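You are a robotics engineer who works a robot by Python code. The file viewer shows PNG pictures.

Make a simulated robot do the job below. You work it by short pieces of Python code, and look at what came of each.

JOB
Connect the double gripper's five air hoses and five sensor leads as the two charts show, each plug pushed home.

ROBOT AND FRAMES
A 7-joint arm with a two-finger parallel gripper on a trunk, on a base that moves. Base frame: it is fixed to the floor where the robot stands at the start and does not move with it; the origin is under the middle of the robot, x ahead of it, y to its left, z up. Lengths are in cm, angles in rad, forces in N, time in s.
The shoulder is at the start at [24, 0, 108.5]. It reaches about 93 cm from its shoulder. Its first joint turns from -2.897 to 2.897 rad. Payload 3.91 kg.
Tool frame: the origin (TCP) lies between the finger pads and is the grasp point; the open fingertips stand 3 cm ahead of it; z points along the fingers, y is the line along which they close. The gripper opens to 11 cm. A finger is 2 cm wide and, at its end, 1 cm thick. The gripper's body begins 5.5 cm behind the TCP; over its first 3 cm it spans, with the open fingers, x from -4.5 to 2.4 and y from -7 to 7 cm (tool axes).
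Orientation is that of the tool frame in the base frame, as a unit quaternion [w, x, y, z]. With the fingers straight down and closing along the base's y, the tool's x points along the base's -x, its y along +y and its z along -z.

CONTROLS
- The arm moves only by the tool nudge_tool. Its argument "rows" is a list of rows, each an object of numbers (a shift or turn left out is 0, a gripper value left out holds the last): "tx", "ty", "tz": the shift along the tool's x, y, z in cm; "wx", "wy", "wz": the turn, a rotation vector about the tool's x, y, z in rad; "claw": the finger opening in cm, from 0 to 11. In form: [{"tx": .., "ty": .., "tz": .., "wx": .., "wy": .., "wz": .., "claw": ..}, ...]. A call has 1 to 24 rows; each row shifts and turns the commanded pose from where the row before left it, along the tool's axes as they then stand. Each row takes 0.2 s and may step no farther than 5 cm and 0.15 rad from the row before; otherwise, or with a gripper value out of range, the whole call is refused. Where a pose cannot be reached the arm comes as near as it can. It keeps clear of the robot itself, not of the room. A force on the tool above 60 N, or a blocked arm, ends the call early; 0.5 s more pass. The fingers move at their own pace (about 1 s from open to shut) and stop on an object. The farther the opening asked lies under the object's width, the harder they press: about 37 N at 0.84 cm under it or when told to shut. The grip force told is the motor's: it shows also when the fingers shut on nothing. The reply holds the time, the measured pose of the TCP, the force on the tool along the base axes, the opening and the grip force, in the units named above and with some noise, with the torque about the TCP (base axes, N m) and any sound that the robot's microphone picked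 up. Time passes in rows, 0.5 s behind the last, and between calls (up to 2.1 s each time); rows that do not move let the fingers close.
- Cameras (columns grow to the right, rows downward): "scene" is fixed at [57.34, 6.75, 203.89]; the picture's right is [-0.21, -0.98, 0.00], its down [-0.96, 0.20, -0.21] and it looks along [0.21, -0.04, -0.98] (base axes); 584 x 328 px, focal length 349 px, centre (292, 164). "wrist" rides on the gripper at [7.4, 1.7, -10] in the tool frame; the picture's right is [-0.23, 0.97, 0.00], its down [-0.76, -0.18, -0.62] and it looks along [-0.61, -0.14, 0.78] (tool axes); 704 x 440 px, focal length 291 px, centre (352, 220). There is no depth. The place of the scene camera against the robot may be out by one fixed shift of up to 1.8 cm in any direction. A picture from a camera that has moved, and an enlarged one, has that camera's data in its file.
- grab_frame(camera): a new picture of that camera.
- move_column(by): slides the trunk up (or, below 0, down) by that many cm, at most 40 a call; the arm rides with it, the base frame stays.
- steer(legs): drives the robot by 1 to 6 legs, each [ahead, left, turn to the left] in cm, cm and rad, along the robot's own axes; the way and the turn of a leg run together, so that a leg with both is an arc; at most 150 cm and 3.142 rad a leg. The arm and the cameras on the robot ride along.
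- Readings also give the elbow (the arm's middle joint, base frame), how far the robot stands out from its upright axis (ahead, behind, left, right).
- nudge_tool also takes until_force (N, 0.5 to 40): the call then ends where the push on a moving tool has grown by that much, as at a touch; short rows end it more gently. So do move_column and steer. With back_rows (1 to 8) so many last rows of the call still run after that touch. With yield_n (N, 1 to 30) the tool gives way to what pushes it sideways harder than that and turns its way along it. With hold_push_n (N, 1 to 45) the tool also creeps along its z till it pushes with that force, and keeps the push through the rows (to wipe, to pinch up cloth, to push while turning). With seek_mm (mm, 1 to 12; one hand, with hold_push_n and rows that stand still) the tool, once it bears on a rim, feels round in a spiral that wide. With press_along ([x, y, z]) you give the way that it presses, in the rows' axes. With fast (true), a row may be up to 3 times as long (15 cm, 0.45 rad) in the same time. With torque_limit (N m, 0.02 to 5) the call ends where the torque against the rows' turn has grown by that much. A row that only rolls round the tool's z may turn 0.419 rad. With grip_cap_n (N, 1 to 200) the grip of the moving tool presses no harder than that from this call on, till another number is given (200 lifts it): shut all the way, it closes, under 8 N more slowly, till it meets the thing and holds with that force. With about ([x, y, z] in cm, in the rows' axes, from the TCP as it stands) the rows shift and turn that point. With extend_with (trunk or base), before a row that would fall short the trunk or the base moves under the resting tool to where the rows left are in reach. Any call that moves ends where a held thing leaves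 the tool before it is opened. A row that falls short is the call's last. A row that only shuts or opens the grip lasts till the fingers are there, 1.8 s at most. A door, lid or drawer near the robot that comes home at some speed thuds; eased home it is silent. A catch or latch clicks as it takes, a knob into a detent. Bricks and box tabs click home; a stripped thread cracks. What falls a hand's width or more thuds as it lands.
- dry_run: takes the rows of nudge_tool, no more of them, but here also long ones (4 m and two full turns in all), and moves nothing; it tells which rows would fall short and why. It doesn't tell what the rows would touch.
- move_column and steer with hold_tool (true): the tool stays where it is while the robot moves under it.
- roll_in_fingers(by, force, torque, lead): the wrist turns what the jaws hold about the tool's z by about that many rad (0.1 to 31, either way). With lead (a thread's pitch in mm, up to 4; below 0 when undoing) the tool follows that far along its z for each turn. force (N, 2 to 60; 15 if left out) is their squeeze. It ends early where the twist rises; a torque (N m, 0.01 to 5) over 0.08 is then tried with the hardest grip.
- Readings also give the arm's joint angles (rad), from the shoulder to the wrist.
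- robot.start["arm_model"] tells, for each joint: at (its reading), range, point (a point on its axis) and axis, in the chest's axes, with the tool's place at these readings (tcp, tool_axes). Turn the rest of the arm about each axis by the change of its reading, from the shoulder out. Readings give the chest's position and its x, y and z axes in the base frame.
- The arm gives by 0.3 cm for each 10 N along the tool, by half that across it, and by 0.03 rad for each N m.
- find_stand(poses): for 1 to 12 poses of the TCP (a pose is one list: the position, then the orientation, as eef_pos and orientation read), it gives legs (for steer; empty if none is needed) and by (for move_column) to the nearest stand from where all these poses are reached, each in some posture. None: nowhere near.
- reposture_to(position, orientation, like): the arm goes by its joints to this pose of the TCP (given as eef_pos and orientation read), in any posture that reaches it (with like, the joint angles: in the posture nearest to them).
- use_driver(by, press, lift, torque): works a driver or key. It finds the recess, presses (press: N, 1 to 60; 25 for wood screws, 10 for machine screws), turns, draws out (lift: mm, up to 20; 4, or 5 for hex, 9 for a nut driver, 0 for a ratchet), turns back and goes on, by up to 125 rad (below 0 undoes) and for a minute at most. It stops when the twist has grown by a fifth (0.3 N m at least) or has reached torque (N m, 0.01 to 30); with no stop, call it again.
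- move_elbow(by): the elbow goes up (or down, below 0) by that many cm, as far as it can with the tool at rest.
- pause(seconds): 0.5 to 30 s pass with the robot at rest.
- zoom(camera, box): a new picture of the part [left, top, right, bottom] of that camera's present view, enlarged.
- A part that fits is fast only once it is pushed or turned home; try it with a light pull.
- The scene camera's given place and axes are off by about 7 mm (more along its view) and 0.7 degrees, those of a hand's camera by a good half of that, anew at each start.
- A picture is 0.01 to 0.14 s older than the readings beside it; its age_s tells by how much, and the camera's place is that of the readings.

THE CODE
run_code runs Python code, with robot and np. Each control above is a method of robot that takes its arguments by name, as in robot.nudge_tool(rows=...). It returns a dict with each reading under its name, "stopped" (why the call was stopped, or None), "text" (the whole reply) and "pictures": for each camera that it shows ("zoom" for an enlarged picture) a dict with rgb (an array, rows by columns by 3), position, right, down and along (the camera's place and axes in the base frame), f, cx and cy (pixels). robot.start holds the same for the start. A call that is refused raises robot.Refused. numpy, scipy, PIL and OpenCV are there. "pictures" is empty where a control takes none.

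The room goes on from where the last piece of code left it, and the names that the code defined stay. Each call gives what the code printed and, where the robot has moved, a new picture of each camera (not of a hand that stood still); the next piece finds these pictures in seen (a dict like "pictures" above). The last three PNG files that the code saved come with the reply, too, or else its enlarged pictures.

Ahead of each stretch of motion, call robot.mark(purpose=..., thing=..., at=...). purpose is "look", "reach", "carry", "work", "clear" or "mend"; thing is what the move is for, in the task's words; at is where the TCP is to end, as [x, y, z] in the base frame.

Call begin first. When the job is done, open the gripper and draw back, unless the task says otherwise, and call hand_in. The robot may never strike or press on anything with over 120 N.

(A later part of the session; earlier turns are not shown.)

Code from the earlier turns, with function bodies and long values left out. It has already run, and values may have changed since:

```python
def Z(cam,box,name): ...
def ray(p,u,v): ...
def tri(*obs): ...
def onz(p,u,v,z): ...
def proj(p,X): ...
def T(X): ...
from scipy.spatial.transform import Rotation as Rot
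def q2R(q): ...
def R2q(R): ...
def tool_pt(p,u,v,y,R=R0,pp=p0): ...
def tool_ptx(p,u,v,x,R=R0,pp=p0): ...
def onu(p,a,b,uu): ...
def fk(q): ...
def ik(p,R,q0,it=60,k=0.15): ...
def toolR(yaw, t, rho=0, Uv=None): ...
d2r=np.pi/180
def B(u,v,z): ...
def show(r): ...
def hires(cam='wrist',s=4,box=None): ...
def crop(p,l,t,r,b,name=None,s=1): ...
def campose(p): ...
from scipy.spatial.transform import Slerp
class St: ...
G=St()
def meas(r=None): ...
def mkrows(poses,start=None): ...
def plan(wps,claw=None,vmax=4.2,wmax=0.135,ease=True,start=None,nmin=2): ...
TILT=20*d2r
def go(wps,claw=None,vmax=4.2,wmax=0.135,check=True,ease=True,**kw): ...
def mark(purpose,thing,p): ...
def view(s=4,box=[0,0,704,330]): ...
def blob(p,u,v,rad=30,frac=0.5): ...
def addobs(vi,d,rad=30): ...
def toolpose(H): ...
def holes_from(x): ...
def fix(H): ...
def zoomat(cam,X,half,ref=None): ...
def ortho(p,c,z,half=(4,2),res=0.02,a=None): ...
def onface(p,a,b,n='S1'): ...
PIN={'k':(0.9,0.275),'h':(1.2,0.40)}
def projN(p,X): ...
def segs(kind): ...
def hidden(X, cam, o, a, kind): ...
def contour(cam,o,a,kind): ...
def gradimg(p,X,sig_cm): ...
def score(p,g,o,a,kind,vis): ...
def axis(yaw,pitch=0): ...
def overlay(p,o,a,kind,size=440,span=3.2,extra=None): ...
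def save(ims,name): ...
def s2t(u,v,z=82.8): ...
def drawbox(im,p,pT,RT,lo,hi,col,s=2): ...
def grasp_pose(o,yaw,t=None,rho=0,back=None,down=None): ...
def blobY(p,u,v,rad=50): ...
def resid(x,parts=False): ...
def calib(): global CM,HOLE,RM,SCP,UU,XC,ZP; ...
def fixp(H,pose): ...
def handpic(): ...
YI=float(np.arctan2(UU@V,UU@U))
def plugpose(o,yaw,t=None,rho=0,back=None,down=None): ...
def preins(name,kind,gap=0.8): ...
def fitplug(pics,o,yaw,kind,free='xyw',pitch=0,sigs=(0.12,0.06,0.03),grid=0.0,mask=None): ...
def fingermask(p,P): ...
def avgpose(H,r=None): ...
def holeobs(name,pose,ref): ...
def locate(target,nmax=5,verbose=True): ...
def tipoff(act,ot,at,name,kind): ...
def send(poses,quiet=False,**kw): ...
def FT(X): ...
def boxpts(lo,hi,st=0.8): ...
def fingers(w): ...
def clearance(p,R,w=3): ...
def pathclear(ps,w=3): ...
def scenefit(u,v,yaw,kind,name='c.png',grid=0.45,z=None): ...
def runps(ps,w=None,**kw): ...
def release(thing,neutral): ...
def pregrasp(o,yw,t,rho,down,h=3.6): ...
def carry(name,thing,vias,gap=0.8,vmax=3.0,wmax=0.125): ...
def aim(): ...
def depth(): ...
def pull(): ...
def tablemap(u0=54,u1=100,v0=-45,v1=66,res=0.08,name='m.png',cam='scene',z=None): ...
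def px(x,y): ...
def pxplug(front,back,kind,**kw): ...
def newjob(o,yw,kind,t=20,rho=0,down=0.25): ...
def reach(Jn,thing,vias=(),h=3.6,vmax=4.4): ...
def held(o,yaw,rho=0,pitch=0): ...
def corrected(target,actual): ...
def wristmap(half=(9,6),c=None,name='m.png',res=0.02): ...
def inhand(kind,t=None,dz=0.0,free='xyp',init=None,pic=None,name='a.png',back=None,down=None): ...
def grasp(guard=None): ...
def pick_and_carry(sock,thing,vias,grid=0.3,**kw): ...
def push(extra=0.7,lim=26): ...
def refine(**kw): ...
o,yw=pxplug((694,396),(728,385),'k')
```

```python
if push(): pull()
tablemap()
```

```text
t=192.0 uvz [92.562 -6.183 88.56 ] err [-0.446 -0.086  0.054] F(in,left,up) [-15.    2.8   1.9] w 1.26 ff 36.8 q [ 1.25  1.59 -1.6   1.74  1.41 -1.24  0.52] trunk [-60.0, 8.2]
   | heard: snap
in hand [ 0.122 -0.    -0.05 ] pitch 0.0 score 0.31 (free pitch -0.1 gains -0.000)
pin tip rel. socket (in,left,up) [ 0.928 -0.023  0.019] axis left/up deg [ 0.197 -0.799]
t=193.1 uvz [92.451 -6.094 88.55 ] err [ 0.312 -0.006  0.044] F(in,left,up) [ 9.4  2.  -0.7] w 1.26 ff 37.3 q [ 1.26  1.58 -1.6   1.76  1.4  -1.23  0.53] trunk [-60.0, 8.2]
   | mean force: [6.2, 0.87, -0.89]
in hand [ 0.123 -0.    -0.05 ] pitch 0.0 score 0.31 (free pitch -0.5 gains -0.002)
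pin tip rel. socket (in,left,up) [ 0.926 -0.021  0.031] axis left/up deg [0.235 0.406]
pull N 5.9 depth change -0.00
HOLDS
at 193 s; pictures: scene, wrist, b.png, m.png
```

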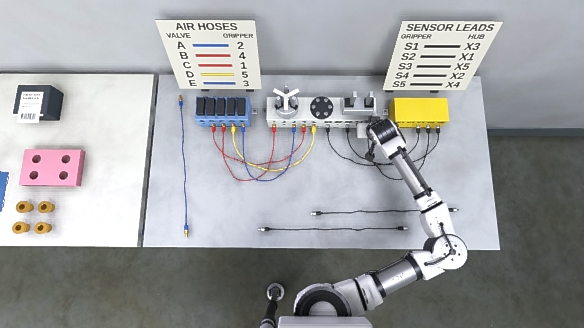

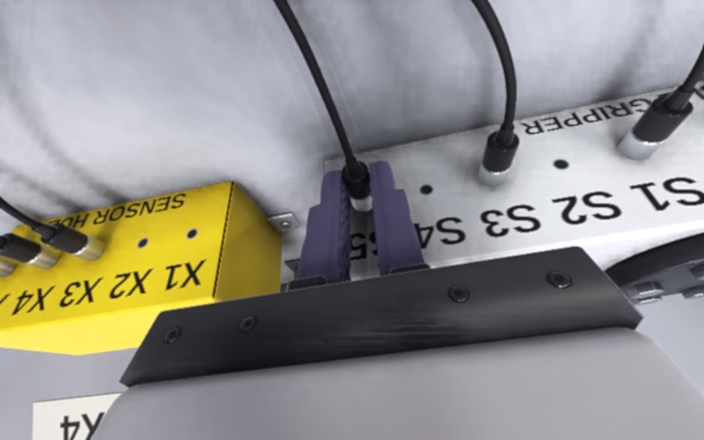

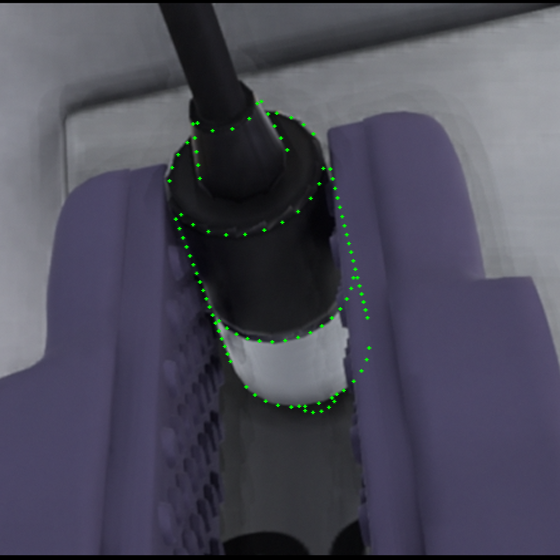

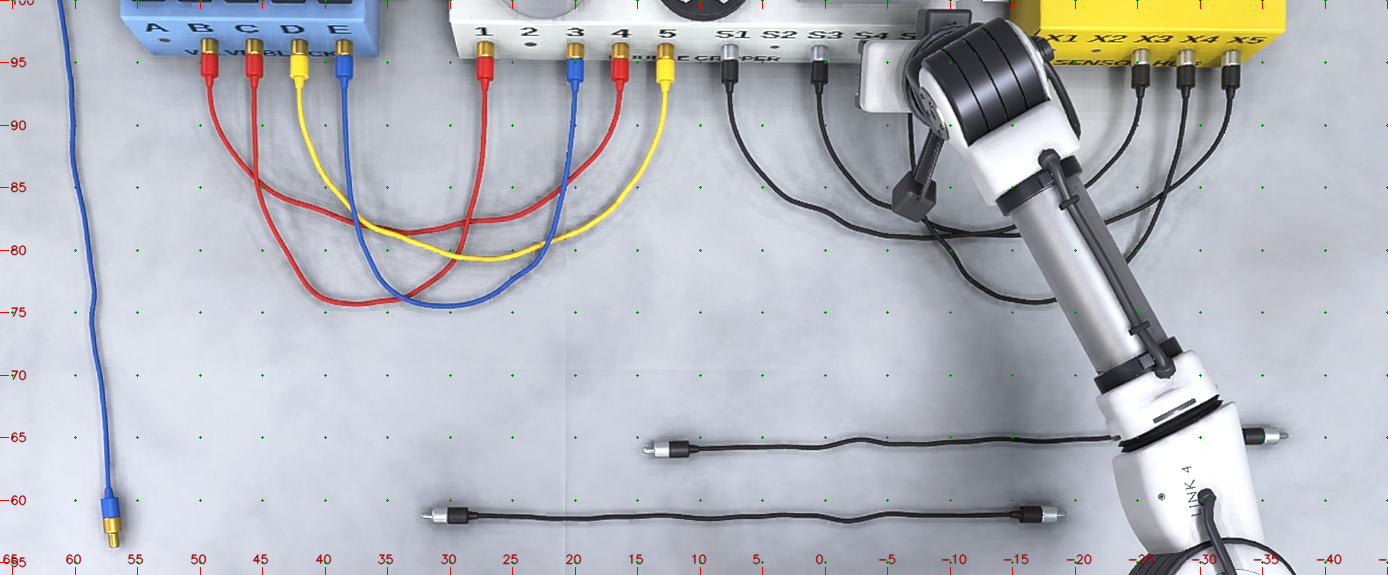

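```python
o,yw=pxplug((1279,436),(1244,436),'k')
reach(newjob(o,yw,'k'),'fourth sensor lead, right plug',[(80,-18,92.5,-42)])
d=pick_and_carry('X2','fourth sensor lead, plug',[(66.2,-36,86,-82),(79,-30,88.8,-45),(88.5,-22,88.8,-10),(91.8,-20.6,86.9,-1)],vmax=3.3)
```

```text
scene fit [ 65.14  -36.114  82.544] -88.9 0.47
clearance at grasp [9.   9.   0.11]
t=194.7 uvz [91.129 -6.078 91.45 ] err [ 0.144 -0.003 -0.063] F(in,left,up) [-0.7  0.5  0.2] w 2.31 ff 0.0 q [ 1.3   1.63 -1.56  1.81  1.46 -1.26  0.54] trunk [-60.0, 8.2]
rows 13 clearance body/fingers/table [5.19 2.82 3.49]
t=197.8 uvz [ 65.022 -32.603  88.65 ] err [-0.045 -0.196  0.154] F(in,left,up) [ 0.   0.3 -0.3] w 2.31 ff 0.1 q [ 1.91  1.66 -1.65  1.91  1.27 -1.46  1.57] trunk [-60.0, 8.2]
wrist fit [ 65.103 -36.29   82.544] yaw -88.1 pitch 0.0 score 0.55 moved [-0.037 -0.176  0.   ] actual-cmd [-0.099 -0.204  0.115]
t=199.6 uvz [ 65.096 -33.773  85.17 ] err [ 0.018 -0.2    0.074] F(in,left,up) [-0.4  0.1  0.1] w 1.3 ff 36.5 q [ 1.9   1.62 -1.7   1.87  1.22 -1.41  1.55] trunk [-60.0, 8.2]
tool minus wanted [ 0.08  -0.008  0.015]
in hand [-0.078 -0.021  0.049] pitch 0.9 score 0.23 
rows 15 clearance body/fingers/table [5.05 2.14 1.64]
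t=203.2 uvz [ 90.76  -20.526  88.56 ] err [ 0.033 -0.038  0.181] F(in,left,up) [-0.7  0.4  0.1] w 1.29 ff 37.4 q [ 1.39  1.57 -1.57  1.52  1.51 -1.22  0.14] trunk [-60.0, 8.2]
sockets seen ['X2', 'X1']
in hand [-0.001 -0.004  0.022] pitch -0.2 score 0.32 
pin tip rel. socket (in,left,up) [-0.718 -0.016 -0.033] axis left/up deg [-0.007 -0.16 ]
at 203 s; pictures: scene, wrist, c.png, a.png, b.png
```

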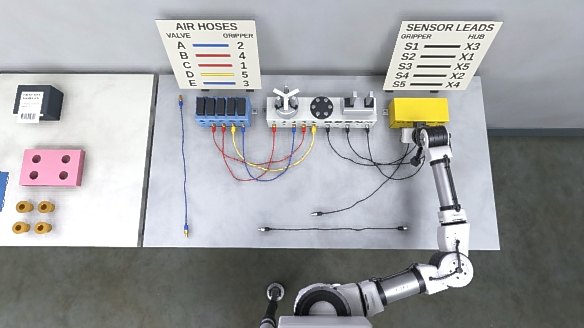

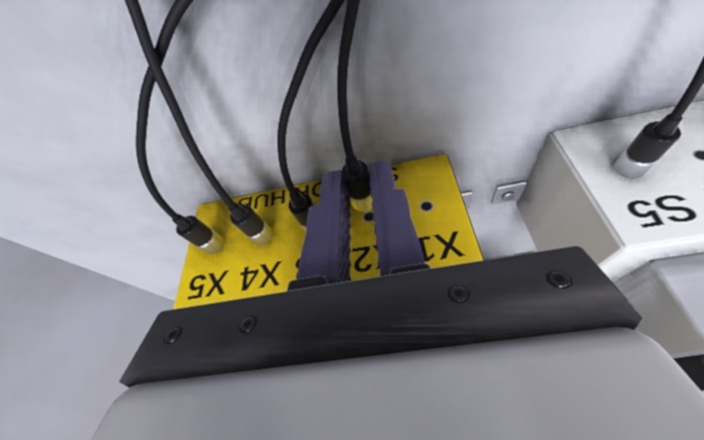

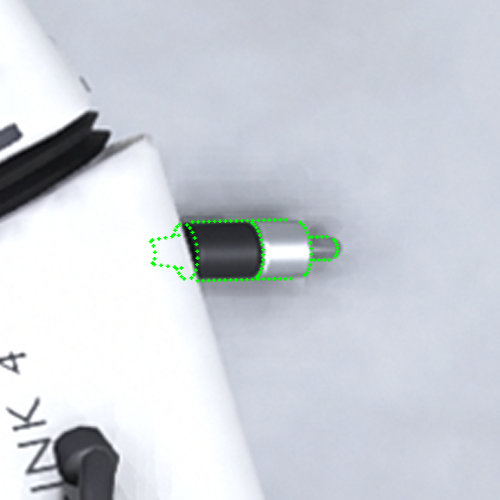

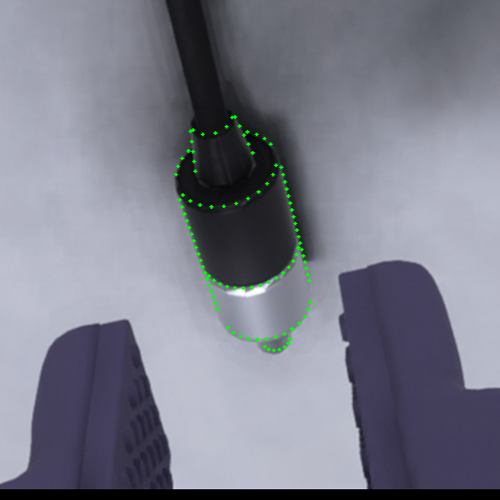

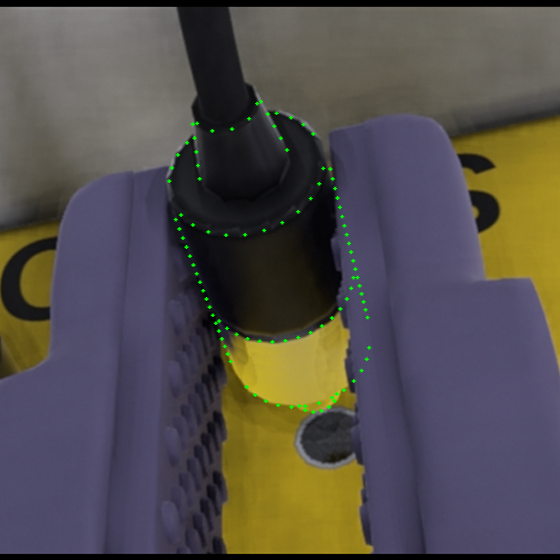

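```python
if push(): pull()
tablemap()
```

```text
t=205.0 uvz [ 92.423 -20.512  88.56 ] err [-0.622 -0.013  0.148] F(in,left,up) [-17.3   4.2   1.1] w 1.29 ff 37.3 q [ 1.33  1.56 -1.57  1.44  1.52 -1.24  0.12] trunk [-59.6, 8.7]
   | heard: snap
in hand [-0.001 -0.003  0.018] pitch -0.3 score 0.32 
pin tip rel. socket (in,left,up) [ 0.934 -0.002  0.009] axis left/up deg [ 0.052 -1.158]
t=205.9 uvz [ 92.328 -20.543  88.47 ] err [ 0.246 -0.055  0.058] F(in,left,up) [6.8 0.1 0.2] w 1.29 ff 37.4 q [ 1.35  1.56 -1.56  1.47  1.51 -1.22  0.13] trunk [-59.6, 8.7]
   | mean force: [7.35, -0.72, 0.15]
in hand [-0.001 -0.004  0.026] pitch 0.0 score 0.32 (free pitch -0.3 gains -0.005)
pin tip rel. socket (in,left,up) [ 0.922 -0.001  0.043] axis left/up deg [0.068 0.549]
pull N 7.3 depth change -0.01
HOLDS
at 206 s; pictures: scene, wrist, b.png, m.png
```

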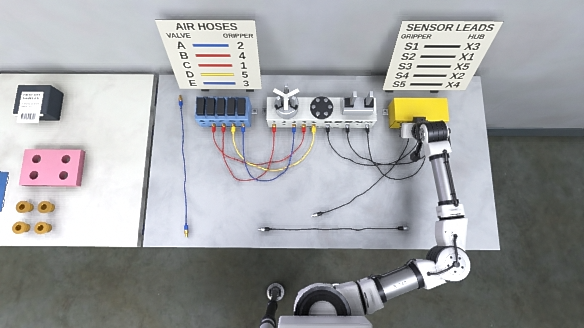

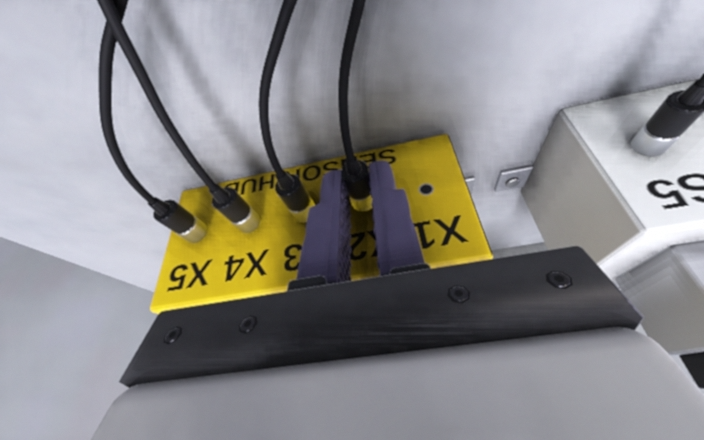

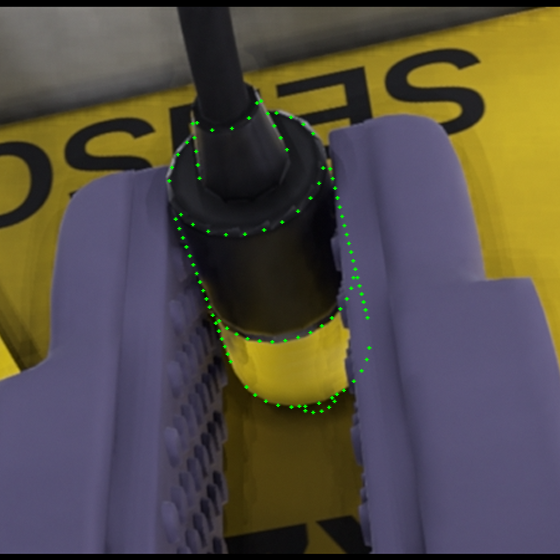

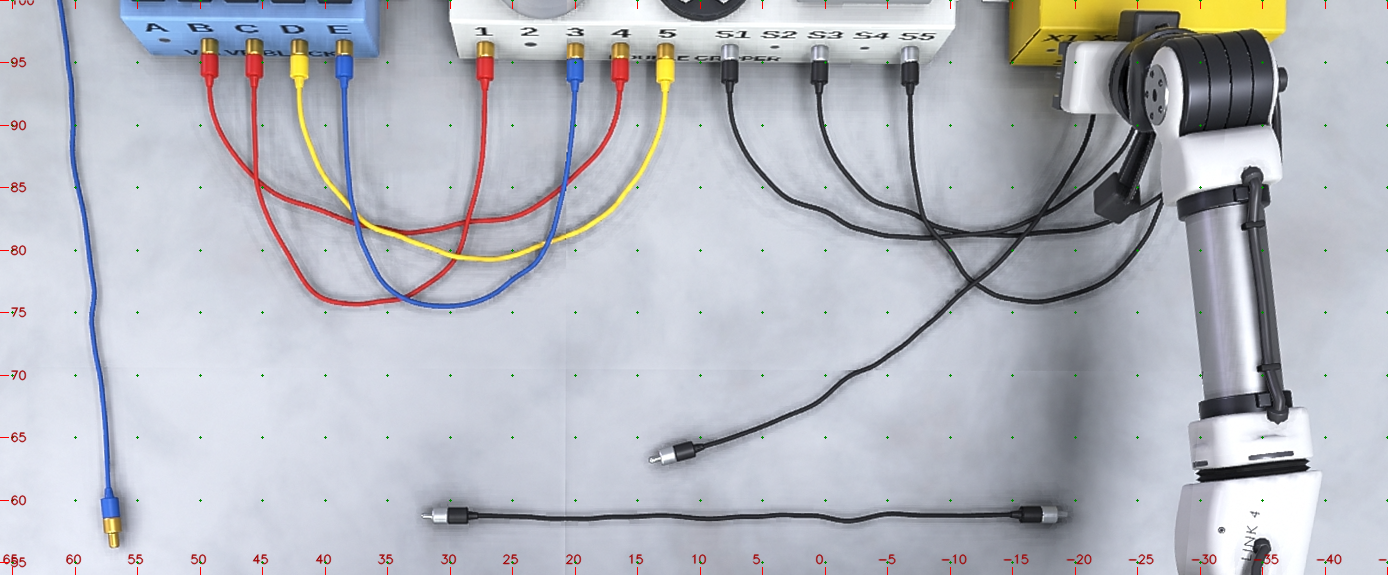

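```python
o,yw=pxplug((660,459),(694,449),'k')
def armq(p,R,q0=None):
    r=G.last;C=np.array(r['chest axes']).T;c=np.array(r['chest position'])
    q0=np.array(r['joint angles']) if q0 is None else q0
    pm,Rm=G.cmd;sl=Slerp([0,1],Rot.from_matrix([Rm,R]))
    for f in (0.33,0.66,1): q0,e1,e2=ik(C.T@(pm+(p-pm)*f-c),C.T@sl(f).as_matrix(),q0,it=30)
    return q0.round(2),round(e1,2),round(e2,3)
for t in (20,25): print(t,armq(*grasp_pose(o,yw,t*d2r)),armq(*pregrasp(o,yw,t*d2r,0,0.25)[1]))
reach(newjob(o,yw,'k'),'fourth sensor lead, left plug',[(78,-7,92.5,52)])
d=pick_and_carry('S4','fourth sensor lead, plug',[(64.8,12,86,101),(79,3,88.6,50),(90.3,-2.4,87.6,5),(92.3,-2.55,86.4,0)])
```

```text
scene fit [63.373 13.199 82.544] 105.1 0.64
20 (array([ 1.58,  1.47, -1.67,  2.49,  1.71, -1.39, -0.95]), np.float64(0.0), np.float64(0.0)) (array([ 1.59,  1.5 , -1.56,  2.48,  1.83, -1.43, -0.97]), np.float64(0.0), np.float64(0.0))
25 (array([ 1.62,  1.42, -1.67,  2.46,  1.77, -1.39, -1.02]), np.float64(0.0), np.float64(0.0)) (array([ 1.63,  1.46, -1.57,  2.44,  1.88, -1.44, -1.05]), np.float64(0.0), np.float64(0.0))
clearance at grasp [9.   9.   0.11]
t=207.4 uvz [ 90.889 -20.602  91.58 ] err [-0.039 -0.127  0.161] F(in,left,up) [ 0.1  0.4 -0.2] w 2.29 ff 0.1 q [ 1.39  1.6  -1.53  1.51  1.55 -1.27  0.14] trunk [-59.6, 8.7]
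rows 15 clearance body/fingers/table [8.33 2.74 3.49]
t=210.8 uvz [64.391  9.63  88.49 ] err [ 0.051  0.01  -0.006] F(in,left,up) [-0.4  0.6 -0.5] w 2.29 ff 0.0 q [ 1.59  1.45 -1.54  2.48  1.8  -1.48 -0.95] trunk [-59.6, 8.7]
wrist fit [63.381 13.347 82.544] yaw 105.5 pitch 0.0 score 0.47 moved [0.007 0.148 0.   ] actual-cmd [0.065 0.047 0.036]
t=212.6 uvz [63.981 10.648 85.25 ] err [-0.052 -0.169  0.142] F(in,left,up) [-1.1  0.1 -0.9] w 1.29 ff 36.9 q [ 1.58  1.42 -1.65  2.49  1.69 -1.44 -0.94] trunk [-59.6, 8.7]
tool minus wanted [-0.104 -0.112  0.154]
in hand [ 0.179 -0.029 -0.087] pitch -1.2 score 0.25 
rows 18 clearance body/fingers/table [3.41 2.39 1.43]
t=216.7 uvz [90.802 -2.549 88.42 ] err [ 0.117 -0.067 -0.089] F(in,left,up) [0.7 0.6 0.6] w 1.3 ff 36.7 q [ 1.26  1.58 -1.59  1.87  1.37 -1.27  0.65] trunk [-59.6, 8.7]
sockets seen ['S4', 'S2', 'X1']
in hand [ 0.199 -0.014 -0.038] pitch 0.8 score 0.31 
pin tip rel. socket (in,left,up) [-0.741 -0.051 -0.008] axis left/up deg [-0.212  0.926]
at 217 s; pictures: scene, wrist, c.png, a.png, b.png
```

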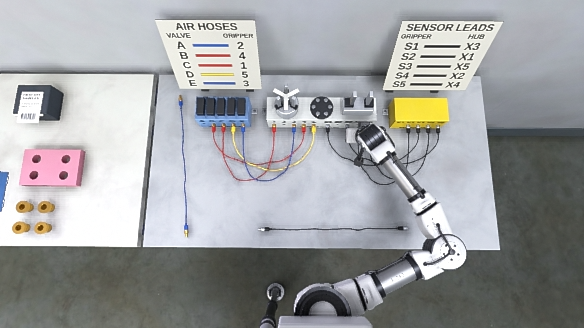

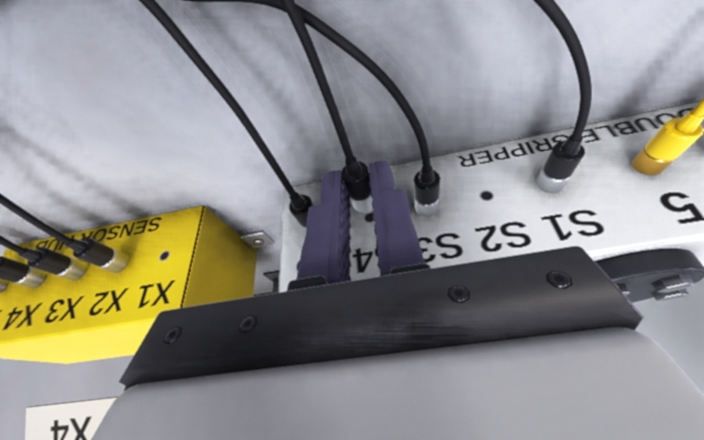

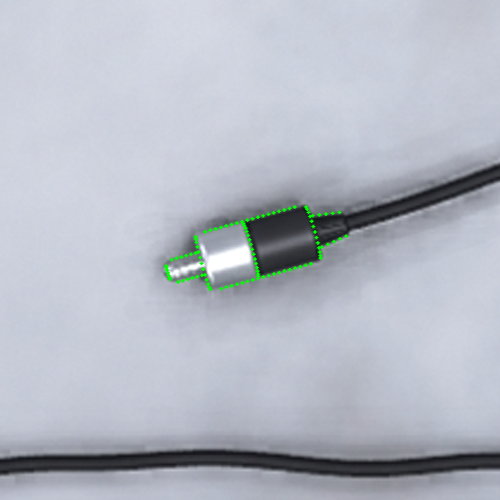

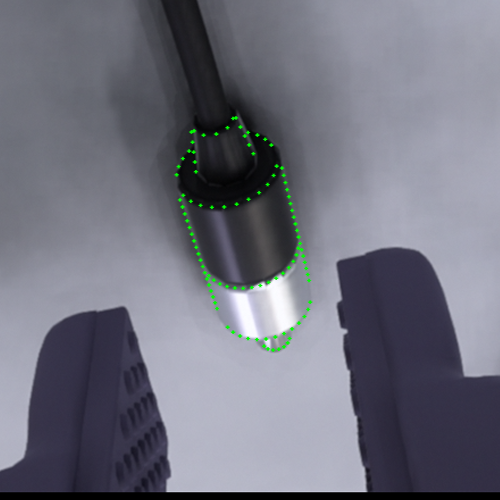

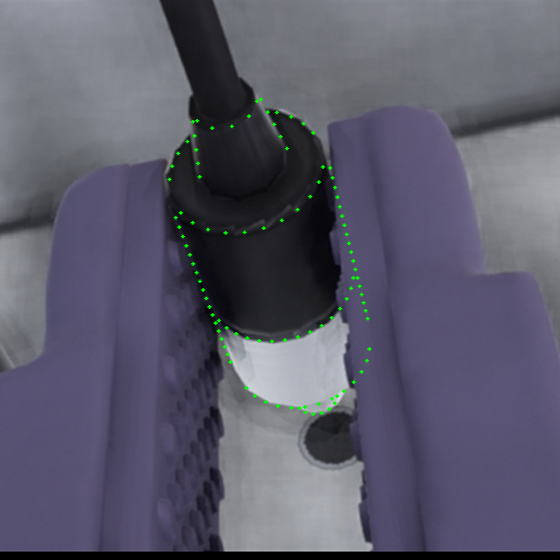

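```python
if push(): pull()
tablemap()
```

```text
t=218.5 uvz [92.622 -2.501 88.42 ] err [-0.405 -0.044 -0.096] F(in,left,up) [-14.8   1.   -0.1] w 1.29 ff 37.5 q [ 1.21  1.58 -1.58  1.79  1.38 -1.28  0.62] trunk [-59.6, 8.7]
   | heard: snap
in hand [ 0.191 -0.013 -0.058] pitch 0.0 score 0.30 (free pitch 0.5 gains -0.002)
pin tip rel. socket (in,left,up) [ 1.012 -0.036 -0.056] axis left/up deg [-0.075 -0.643]
t=219.4 uvz [92.573 -2.563 88.41 ] err [ 0.407 -0.115 -0.106] F(in,left,up) [ 8.2  1.1 -3.2] w 1.29 ff 37.1 q [ 1.23  1.57 -1.58  1.81  1.36 -1.27  0.62] trunk [-59.6, 8.7]
   | mean force: [7.5, -1.7, -3.07]
in hand [ 0.197 -0.013 -0.042] pitch 0.6 score 0.32 
pin tip rel. socket (in,left,up) [ 1.002 -0.036 -0.012] axis left/up deg [0.007 1.105]
pull N 7.7 depth change -0.01
HOLDS
at 219 s; pictures: scene, wrist, b.png, m.png
```

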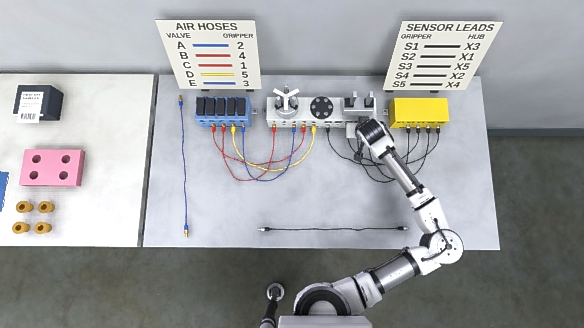

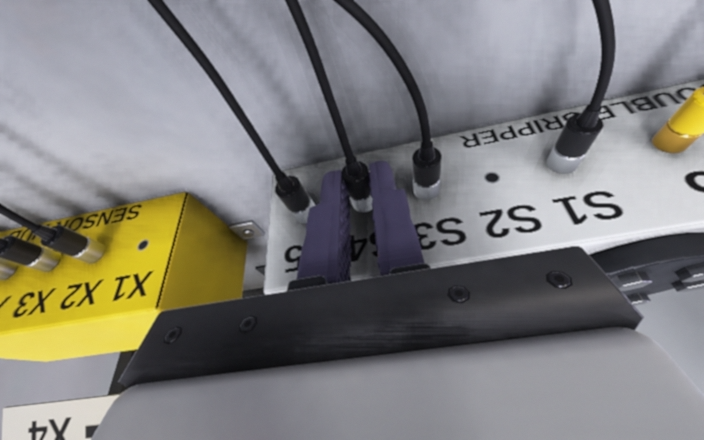

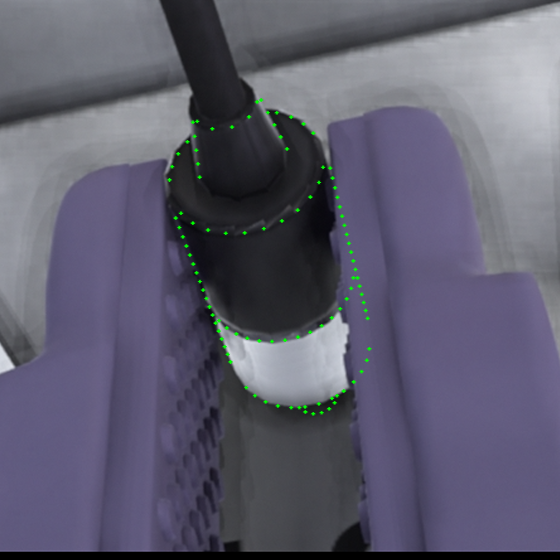

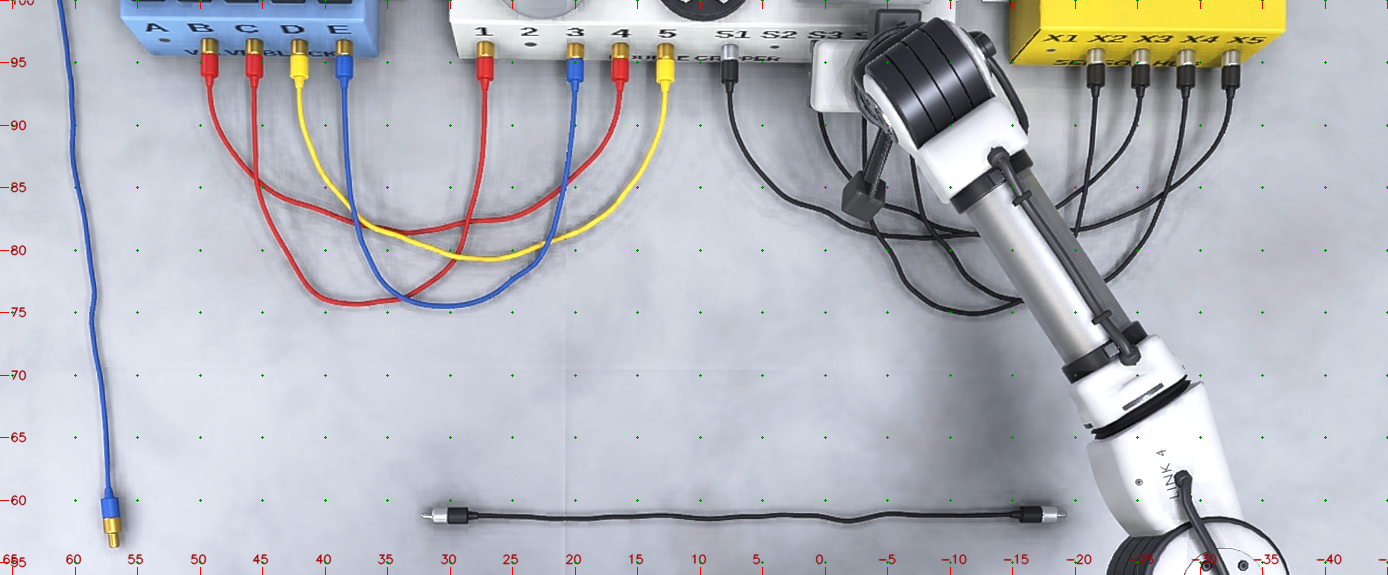

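```python
o,yw=pxplug((1058,515),(1023,515),'k')
print(armq(*grasp_pose(o,yw)),armq(*pregrasp(o,yw,TILT,0,0.25)[1]))
reach(newjob(o,yw,'k'),'fifth sensor lead, right plug',[(75,-9,92.5,-45)])
d=pick_and_carry('X1','fifth sensor lead, plug',[(60,-20,86,-85),(68,-25,88,-62),(81,-23.5,89,-32),(89,-17.8,88.8,-8),(92,-17.05,86.8,-1)],vmax=3.3)
```

```text
scene fit [ 58.834 -18.44   82.544] -90.2 0.51
(array([ 2.03,  1.64, -1.72,  2.46,  1.18, -1.57,  2.01]), np.float64(0.0), np.float64(0.0)) (array([ 2.03,  1.69, -1.62,  2.49,  1.29, -1.6 ,  2.04]), np.float64(0.0), np.float64(0.0))
clearance at grasp [9.   9.   0.11]
t=220.9 uvz [90.962 -2.433 91.51 ] err [-0.05   0.001 -0.013] F(in,left,up) [-0.3 -0.1 -0.9] w 2.25 ff 0.0 q [ 1.25  1.62 -1.53  1.86  1.42 -1.31  0.63] trunk [-59.6, 8.7]
rows 13 clearance body/fingers/table [5.56 3.31 3.49]
t=223.9 uvz [ 58.854 -14.65   88.79 ] err [0.005 0.082 0.294] F(in,left,up) [-0.5 -0.4 -0.5] w 2.25 ff 0.0 q [ 2.03  1.67 -1.6   2.49  1.29 -1.63  2.03] trunk [-59.6, 8.7]
wrist fit [ 58.804 -18.524  82.544] yaw -89.6 pitch 0.0 score 0.52 moved [-0.03  -0.085  0.   ] actual-cmd [-0.026  0.009  0.196]
t=225.7 uvz [ 58.885 -16.003  85.08 ] err [ 0.084 -0.07  -0.004] F(in,left,up) [-0.9 -0.7  0. ] w 1.26 ff 37.0 q [ 2.03  1.61 -1.74  2.45  1.15 -1.58  2.  ] trunk [-60.0, 8.2]
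tool minus wanted [ 0.065 -0.087  0.02 ]
in hand [0.008 0.001 0.023] pitch 0.0 score 0.23 (free pitch 1.5 gains 0.005)
rows 15 clearance body/fingers/table [5.11 2.23 1.6 ]
t=229.2 uvz [ 90.783 -17.251  88.43 ] err [ 0.102 -0.242  0.025] F(in,left,up) [-0.3 -0.1 -0.4] w 1.26 ff 36.8 q [ 1.38  1.54 -1.58  1.6   1.46 -1.23  0.24] trunk [-60.0, 8.2]
sockets seen ['X1']
in hand [0.023 0.004 0.021] pitch -0.1 score 0.32 
pin tip rel. socket (in,left,up) [-0.675 -0.164 -0.107] axis left/up deg [-0.206 -0.174]
at 229 s; pictures: scene, wrist, c.png, a.png, b.png
```

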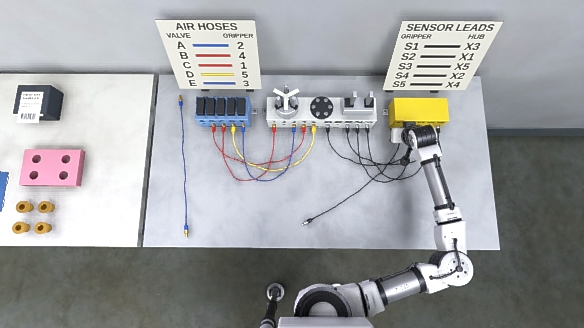

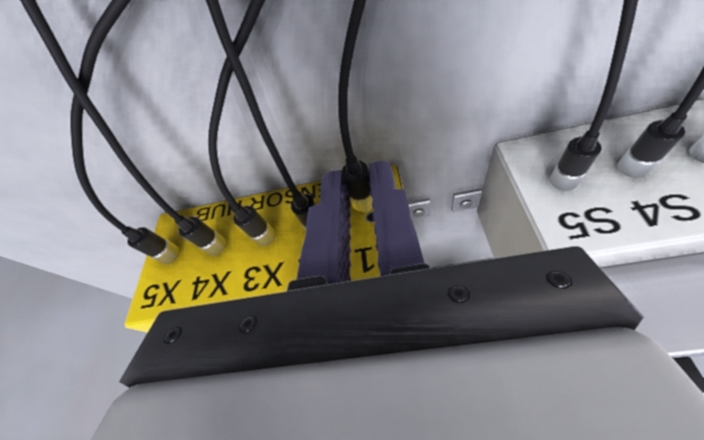

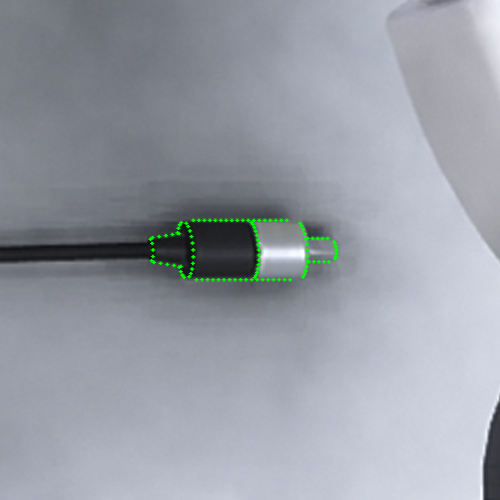

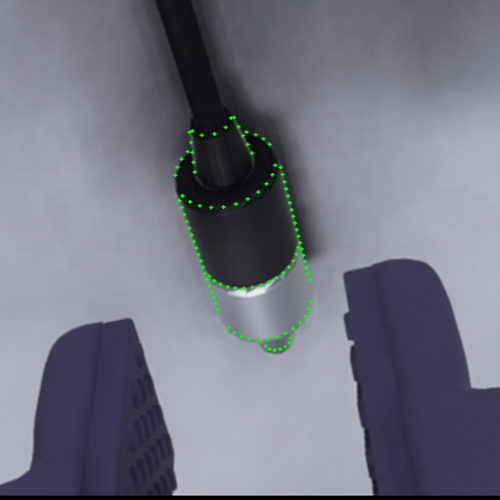

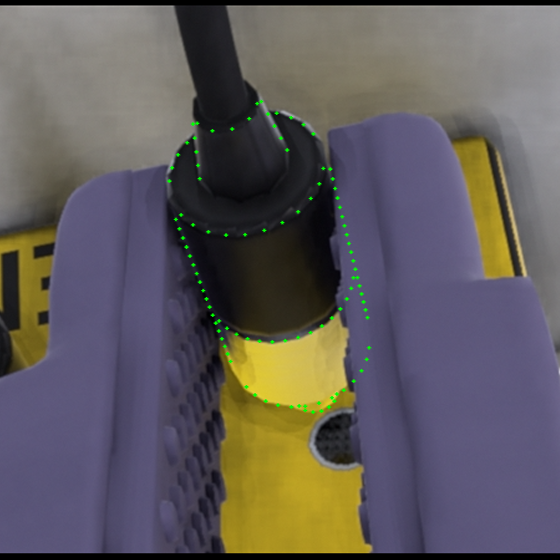

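```python
def push(extra=0.7,lim=26):
    J=G.job;L=PIN[J['kind']][0];R=G.cmd[1]
    mark('work',J['thing']+', push home in '+J['sock'],G.face+UU*L)
    d=J['d'];ss=[-0.45,-0.15]
    if np.linalg.norm(d-(d@UU)*UU)>0.16:
        send([(G.face+UU*s,R,None) for s in (-0.55,-0.5)]);d=aim();ss=[-0.3,-0.1]
        if np.linalg.norm(d-(d@UU)*UU)>0.2: print('NOT ALIGNED');return False
    ss+=list(np.linspace(0.15,L+extra,6))
    r=send([(G.face+UU*s,R,None) for s in ss],until_force=lim)
    J['snap']='heard' in r['text'];J['depth']=depth();J['Fpush']=float(np.dot(r['ft_force'],UU));return J['snap'] and J['depth']>L-0.13
def pull():
    J=G.job;L=PIN[J['kind']][0];R=G.cmd[1]
    s_now=(G.cmd[0]-G.face)@UU;s0=s_now+J['Fpush']/25.0-0.03
    s0=float(np.clip(s0,L-0.25,L+0.3));J['neutral']=G.face+UU*s0
    mark('work',J['thing']+' in '+J['sock']+', light pull',G.face+UU*L)
    r=send([(G.face+UU*s,R,None) for s in (s0,s0-0.24,s0-0.24,s0-0.24)])
    dp=depth();F=float(np.dot(r['mean force'],UU));print('pull N %.1f'%F,'depth change %.2f'%(dp-J['depth']))
    J['ok']=F>1.5 and dp>L-0.15;print('HOLDS' if J['ok'] else 'CHECK');return J['ok']
if push(): pull()
tablemap()
```

```text
t=229.9 uvz [ 90.865 -16.815  88.56 ] err [0.006 0.031 0.049] F(in,left,up) [0.2 0.9 0.4] w 1.26 ff 37.5 q [ 1.38  1.55 -1.58  1.61  1.46 -1.23  0.25] trunk [-60.6, 7.7]
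sockets seen ['X1']
in hand [0.03  0.003 0.029] pitch 0.3 score 0.34 
pin tip rel. socket (in,left,up) [-0.571  0.106  0.098] axis left/up deg [-0.309  0.185]
t=231.8 uvz [ 92.468 -17.099  88.45 ] err [-0.559 -0.123  0.037] F(in,left,up) [-15.8   4.4  -0.2] w 1.26 ff 37.0 q [ 1.32  1.54 -1.57  1.53  1.47 -1.25  0.22] trunk [-60.6, 7.7]
   | heard: snap
in hand [0.021 0.004 0.016] pitch -0.3 score 0.33 
pin tip rel. socket (in,left,up) [ 1.02  -0.056 -0.02 ] axis left/up deg [-0.185 -1.196]
t=232.6 uvz [ 92.423 -17.078  88.4  ] err [ 0.298 -0.112 -0.013] F(in,left,up) [ 5.5  0.8 -1.7] w 1.26 ff 36.7 q [ 1.34  1.54 -1.57  1.55  1.45 -1.23  0.24] trunk [-60.6, 7.7]
   | mean force: [4.96, -0.08, -1.91]
in hand [0.021 0.003 0.016] pitch -0.3 score 0.33 
pin tip rel. socket (in,left,up) [ 1.007 -0.067 -0.018] axis left/up deg [-0.253 -0.076]
pull N 4.9 depth change -0.01
HOLDS
at 233 s; pictures: scene, wrist, b.png, m.png
```

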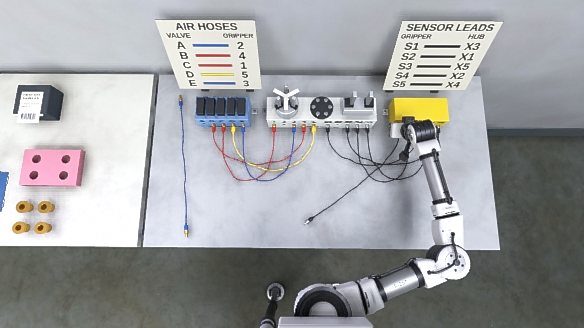

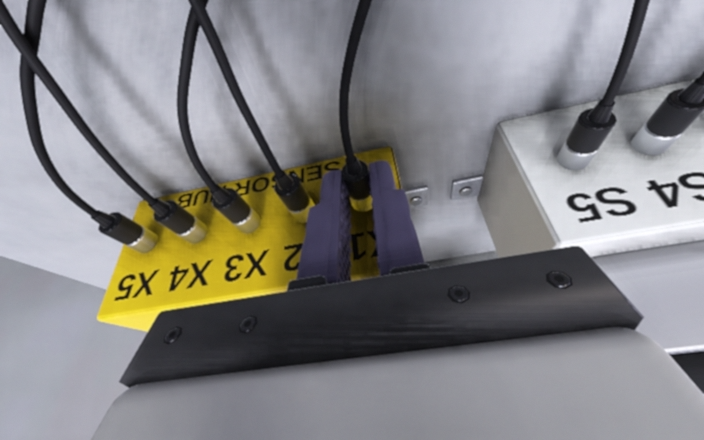

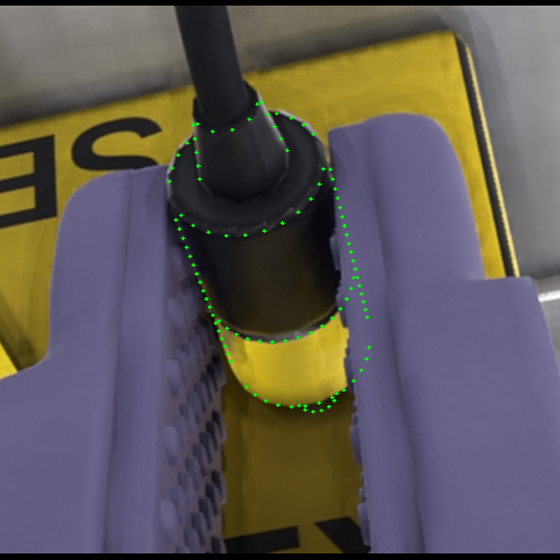

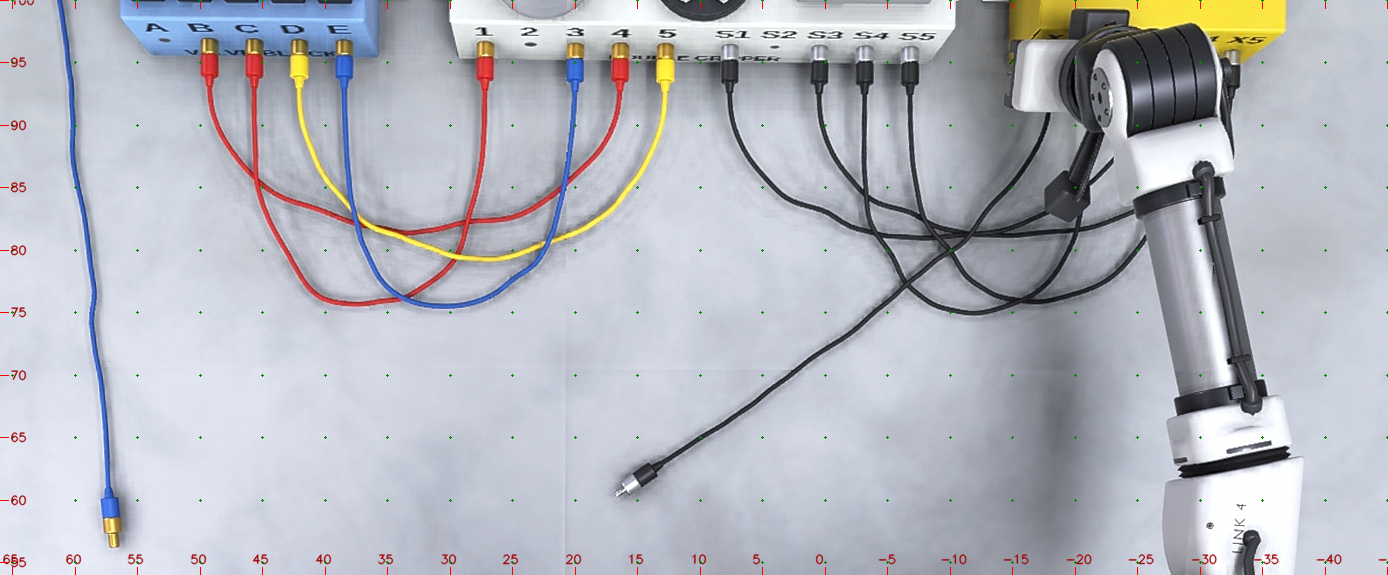

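```python
o,yw=pxplug((624,489),(652,469),'k')
for t in (20,24,28): print(t,armq(*grasp_pose(o,yw,t*d2r)),armq(*pregrasp(o,yw,t*d2r,0,0.25)[1]))
```

```text
scene fit [60.879 16.01  82.544] 125.3 0.64
20 (array([ 1.44,  1.48, -1.71,  2.51,  1.72, -1.41, -1.14]), np.float64(0.0), np.float64(0.0)) (array([ 1.45,  1.51, -1.6 ,  2.49,  1.83, -1.46, -1.17]), np.float64(0.0), np.float64(0.0))
24 (array([ 1.46,  1.45, -1.71,  2.47,  1.77, -1.42, -1.2 ]), np.float64(0.0), np.float64(0.0)) (array([ 1.47,  1.48, -1.61,  2.45,  1.88, -1.47, -1.23]), np.float64(0.0), np.float64(0.0))
28 (array([ 1.48,  1.41, -1.72,  2.43,  1.82, -1.43, -1.26]), np.float64(0.0), np.float64(0.0)) (array([ 1.49,  1.45, -1.62,  2.41,  1.92, -1.48, -1.28]), np.float64(0.0), np.float64(0.0))
at 233 s; pictures: c.png
```

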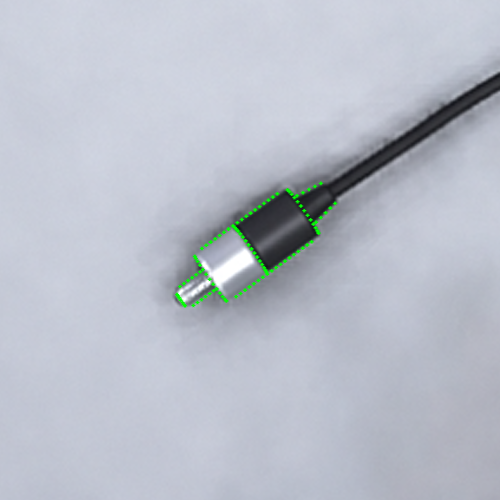

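```python
reach(newjob(o,yw,'k',t=21,down=0.24),'fifth sensor lead, left plug',[(77,-3,92.5,62)])
d=pick_and_carry('S2','fifth sensor lead, plug',[(62.8,15,86,120),(78,9,88.8,62),(90.3,4.6,87.7,6),(92.3,4.45,86.4,0)],wmax=0.135)
```

```text
clearance at grasp [9.  9.  0.1]
t=234.1 uvz [ 91.03  -17.066  91.53 ] err [ 0.06  -0.113  0.11 ] F(in,left,up) [-0.8 -0.2 -0.7] w 2.33 ff 0.1 q [ 1.38  1.58 -1.54  1.6   1.5  -1.26  0.24] trunk [-60.6, 7.7]
rows 18 clearance body/fingers/table [7.86 2.66 3.46]
t=238.0 uvz [63.059 12.834 88.58 ] err [-0.023 -0.061  0.114] F(in,left,up) [0.2 0.2 0.1] w 2.33 ff 0.0 q [ 1.45  1.42 -1.55  2.48  1.83 -1.56 -1.15] trunk [-60.0, 8.2]
wrist fit [60.742 16.1   82.544] yaw 125.5 pitch 0.0 score 0.47 moved [-0.137  0.091  0.   ] actual-cmd [-0.006  0.009  0.081]
t=239.8 uvz [62.297 13.828 85.12 ] err [ 0.016 -0.113  0.027] F(in,left,up) [ 0.5 -0.6  3.9] w 1.27 ff 37.1 q [ 1.46  1.39 -1.67  2.49  1.72 -1.51 -1.15] trunk [-60.0, 8.2]
tool minus wanted [ 0.104 -0.165  0.008]
in hand [ 0.159 -0.015 -0.025] pitch -2.3 score 0.26 
rows 19 clearance body/fingers/table [3.93 2.38 1.38]
t=244.1 uvz [90.527  4.405 88.3  ] err [-0.108 -0.102 -0.03 ] F(in,left,up) [0.4 0.1 0.2] w 1.27 ff 37.6 q [ 1.18  1.54 -1.58  1.98  1.24 -1.3   0.85] trunk [-60.0, 8.2]
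sockets seen ['S2']
in hand [ 0.195 -0.006  0.021] pitch -0.4 score 0.29 
pin tip rel. socket (in,left,up) [-0.815 -0.066  0.069] axis left/up deg [-0.225  1.992]
at 244 s; pictures: scene, wrist, a.png, b.png
```

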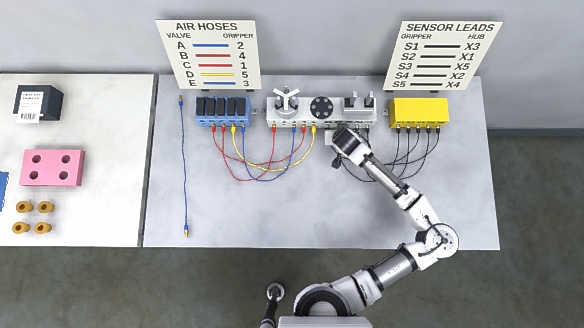

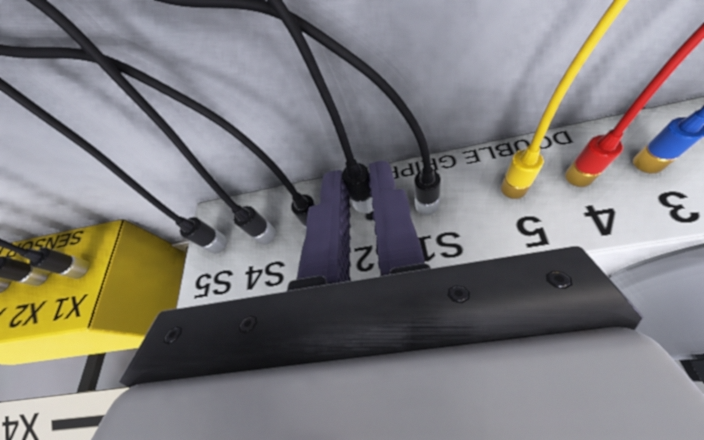

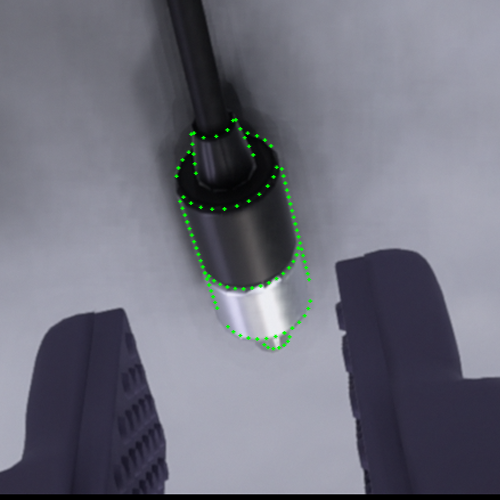

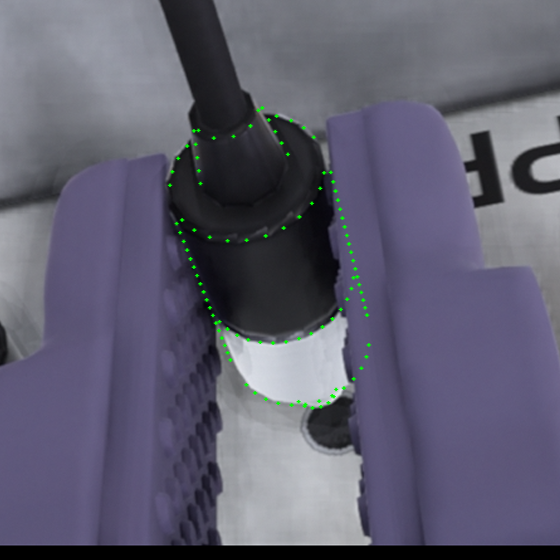

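```python
def push(extra=0.7,lim=26,R=None):
    J=G.job;L=PIN[J['kind']][0]
    if R is None: R=G.cmd[1]
    else:
        tip=J['ot']+J['at']*L;G.face=G.face+G.cmd[1]@tip-R@tip
    mark('work',J['thing']+', push home in '+J['sock'],G.face+UU*L)
    d=J['d'];ss=[-0.45,-0.15]
    if np.linalg.norm(d-(d@UU)*UU)>0.16:
        send([(G.face+UU*s,R,None) for s in (-0.55,-0.5)]);d=aim();ss=[-0.3,-0.1]
        if np.linalg.norm(d-(d@UU)*UU)>0.2: print('NOT ALIGNED');return False
    ss+=list(np.linspace(0.15,L+extra,6))
    r=send([(G.face+UU*s,R,None) for s in ss],until_force=lim)
    J['snap']='heard' in r['text'];J['depth']=depth();J['Fpush']=float(np.dot(r['ft_force'],UU));return J['snap'] and J['depth']>L-0.13
def held(o,yaw,rho=0,pitch=0):
    J=G.job;pt=J['ih'][2];pt=pt if abs(pt)>3.5*d2r else 0
    R=toolR(yaw,J['t']-pt+pitch,rho);return o-R@J['ot'],R
if push(R=toolR(YI,G.job['t']+0.5*d2r)): pull()
tablemap(54,112,-20,70)
```

```text
t=246.1 uvz [92.6    4.465 88.49 ] err [-0.527 -0.08   0.115] F(in,left,up) [-22.8   0.6   1.3] w 1.26 ff 37.0 q [ 1.12  1.54 -1.57  1.87  1.29 -1.32  0.79] trunk [-60.0, 8.2]
   | heard: snap
in hand [ 0.171 -0.008 -0.004] pitch -1.4 score 0.33 
pin tip rel. socket (in,left,up) [ 0.982 -0.016  0.093] axis left/up deg [-0.08  -1.763]
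t=247.0 uvz [92.363  4.374 88.5  ] err [ 0.418 -0.184  0.125] F(in,left,up) [ 9.3  2.1 -0.7] w 1.26 ff 36.9 q [ 1.13  1.54 -1.58  1.9   1.26 -1.3   0.81] trunk [-60.0, 8.2]
   | mean force: [8.53, -0.27, -0.4]
in hand [ 0.176 -0.007 -0.002] pitch -1.3 score 0.32 
pin tip rel. socket (in,left,up) [ 0.97  -0.079  0.152] axis left/up deg [-0.105  0.016]
pull N 8.4 depth change -0.01
HOLDS
at 247 s; pictures: scene, wrist, b.png, m.png
```

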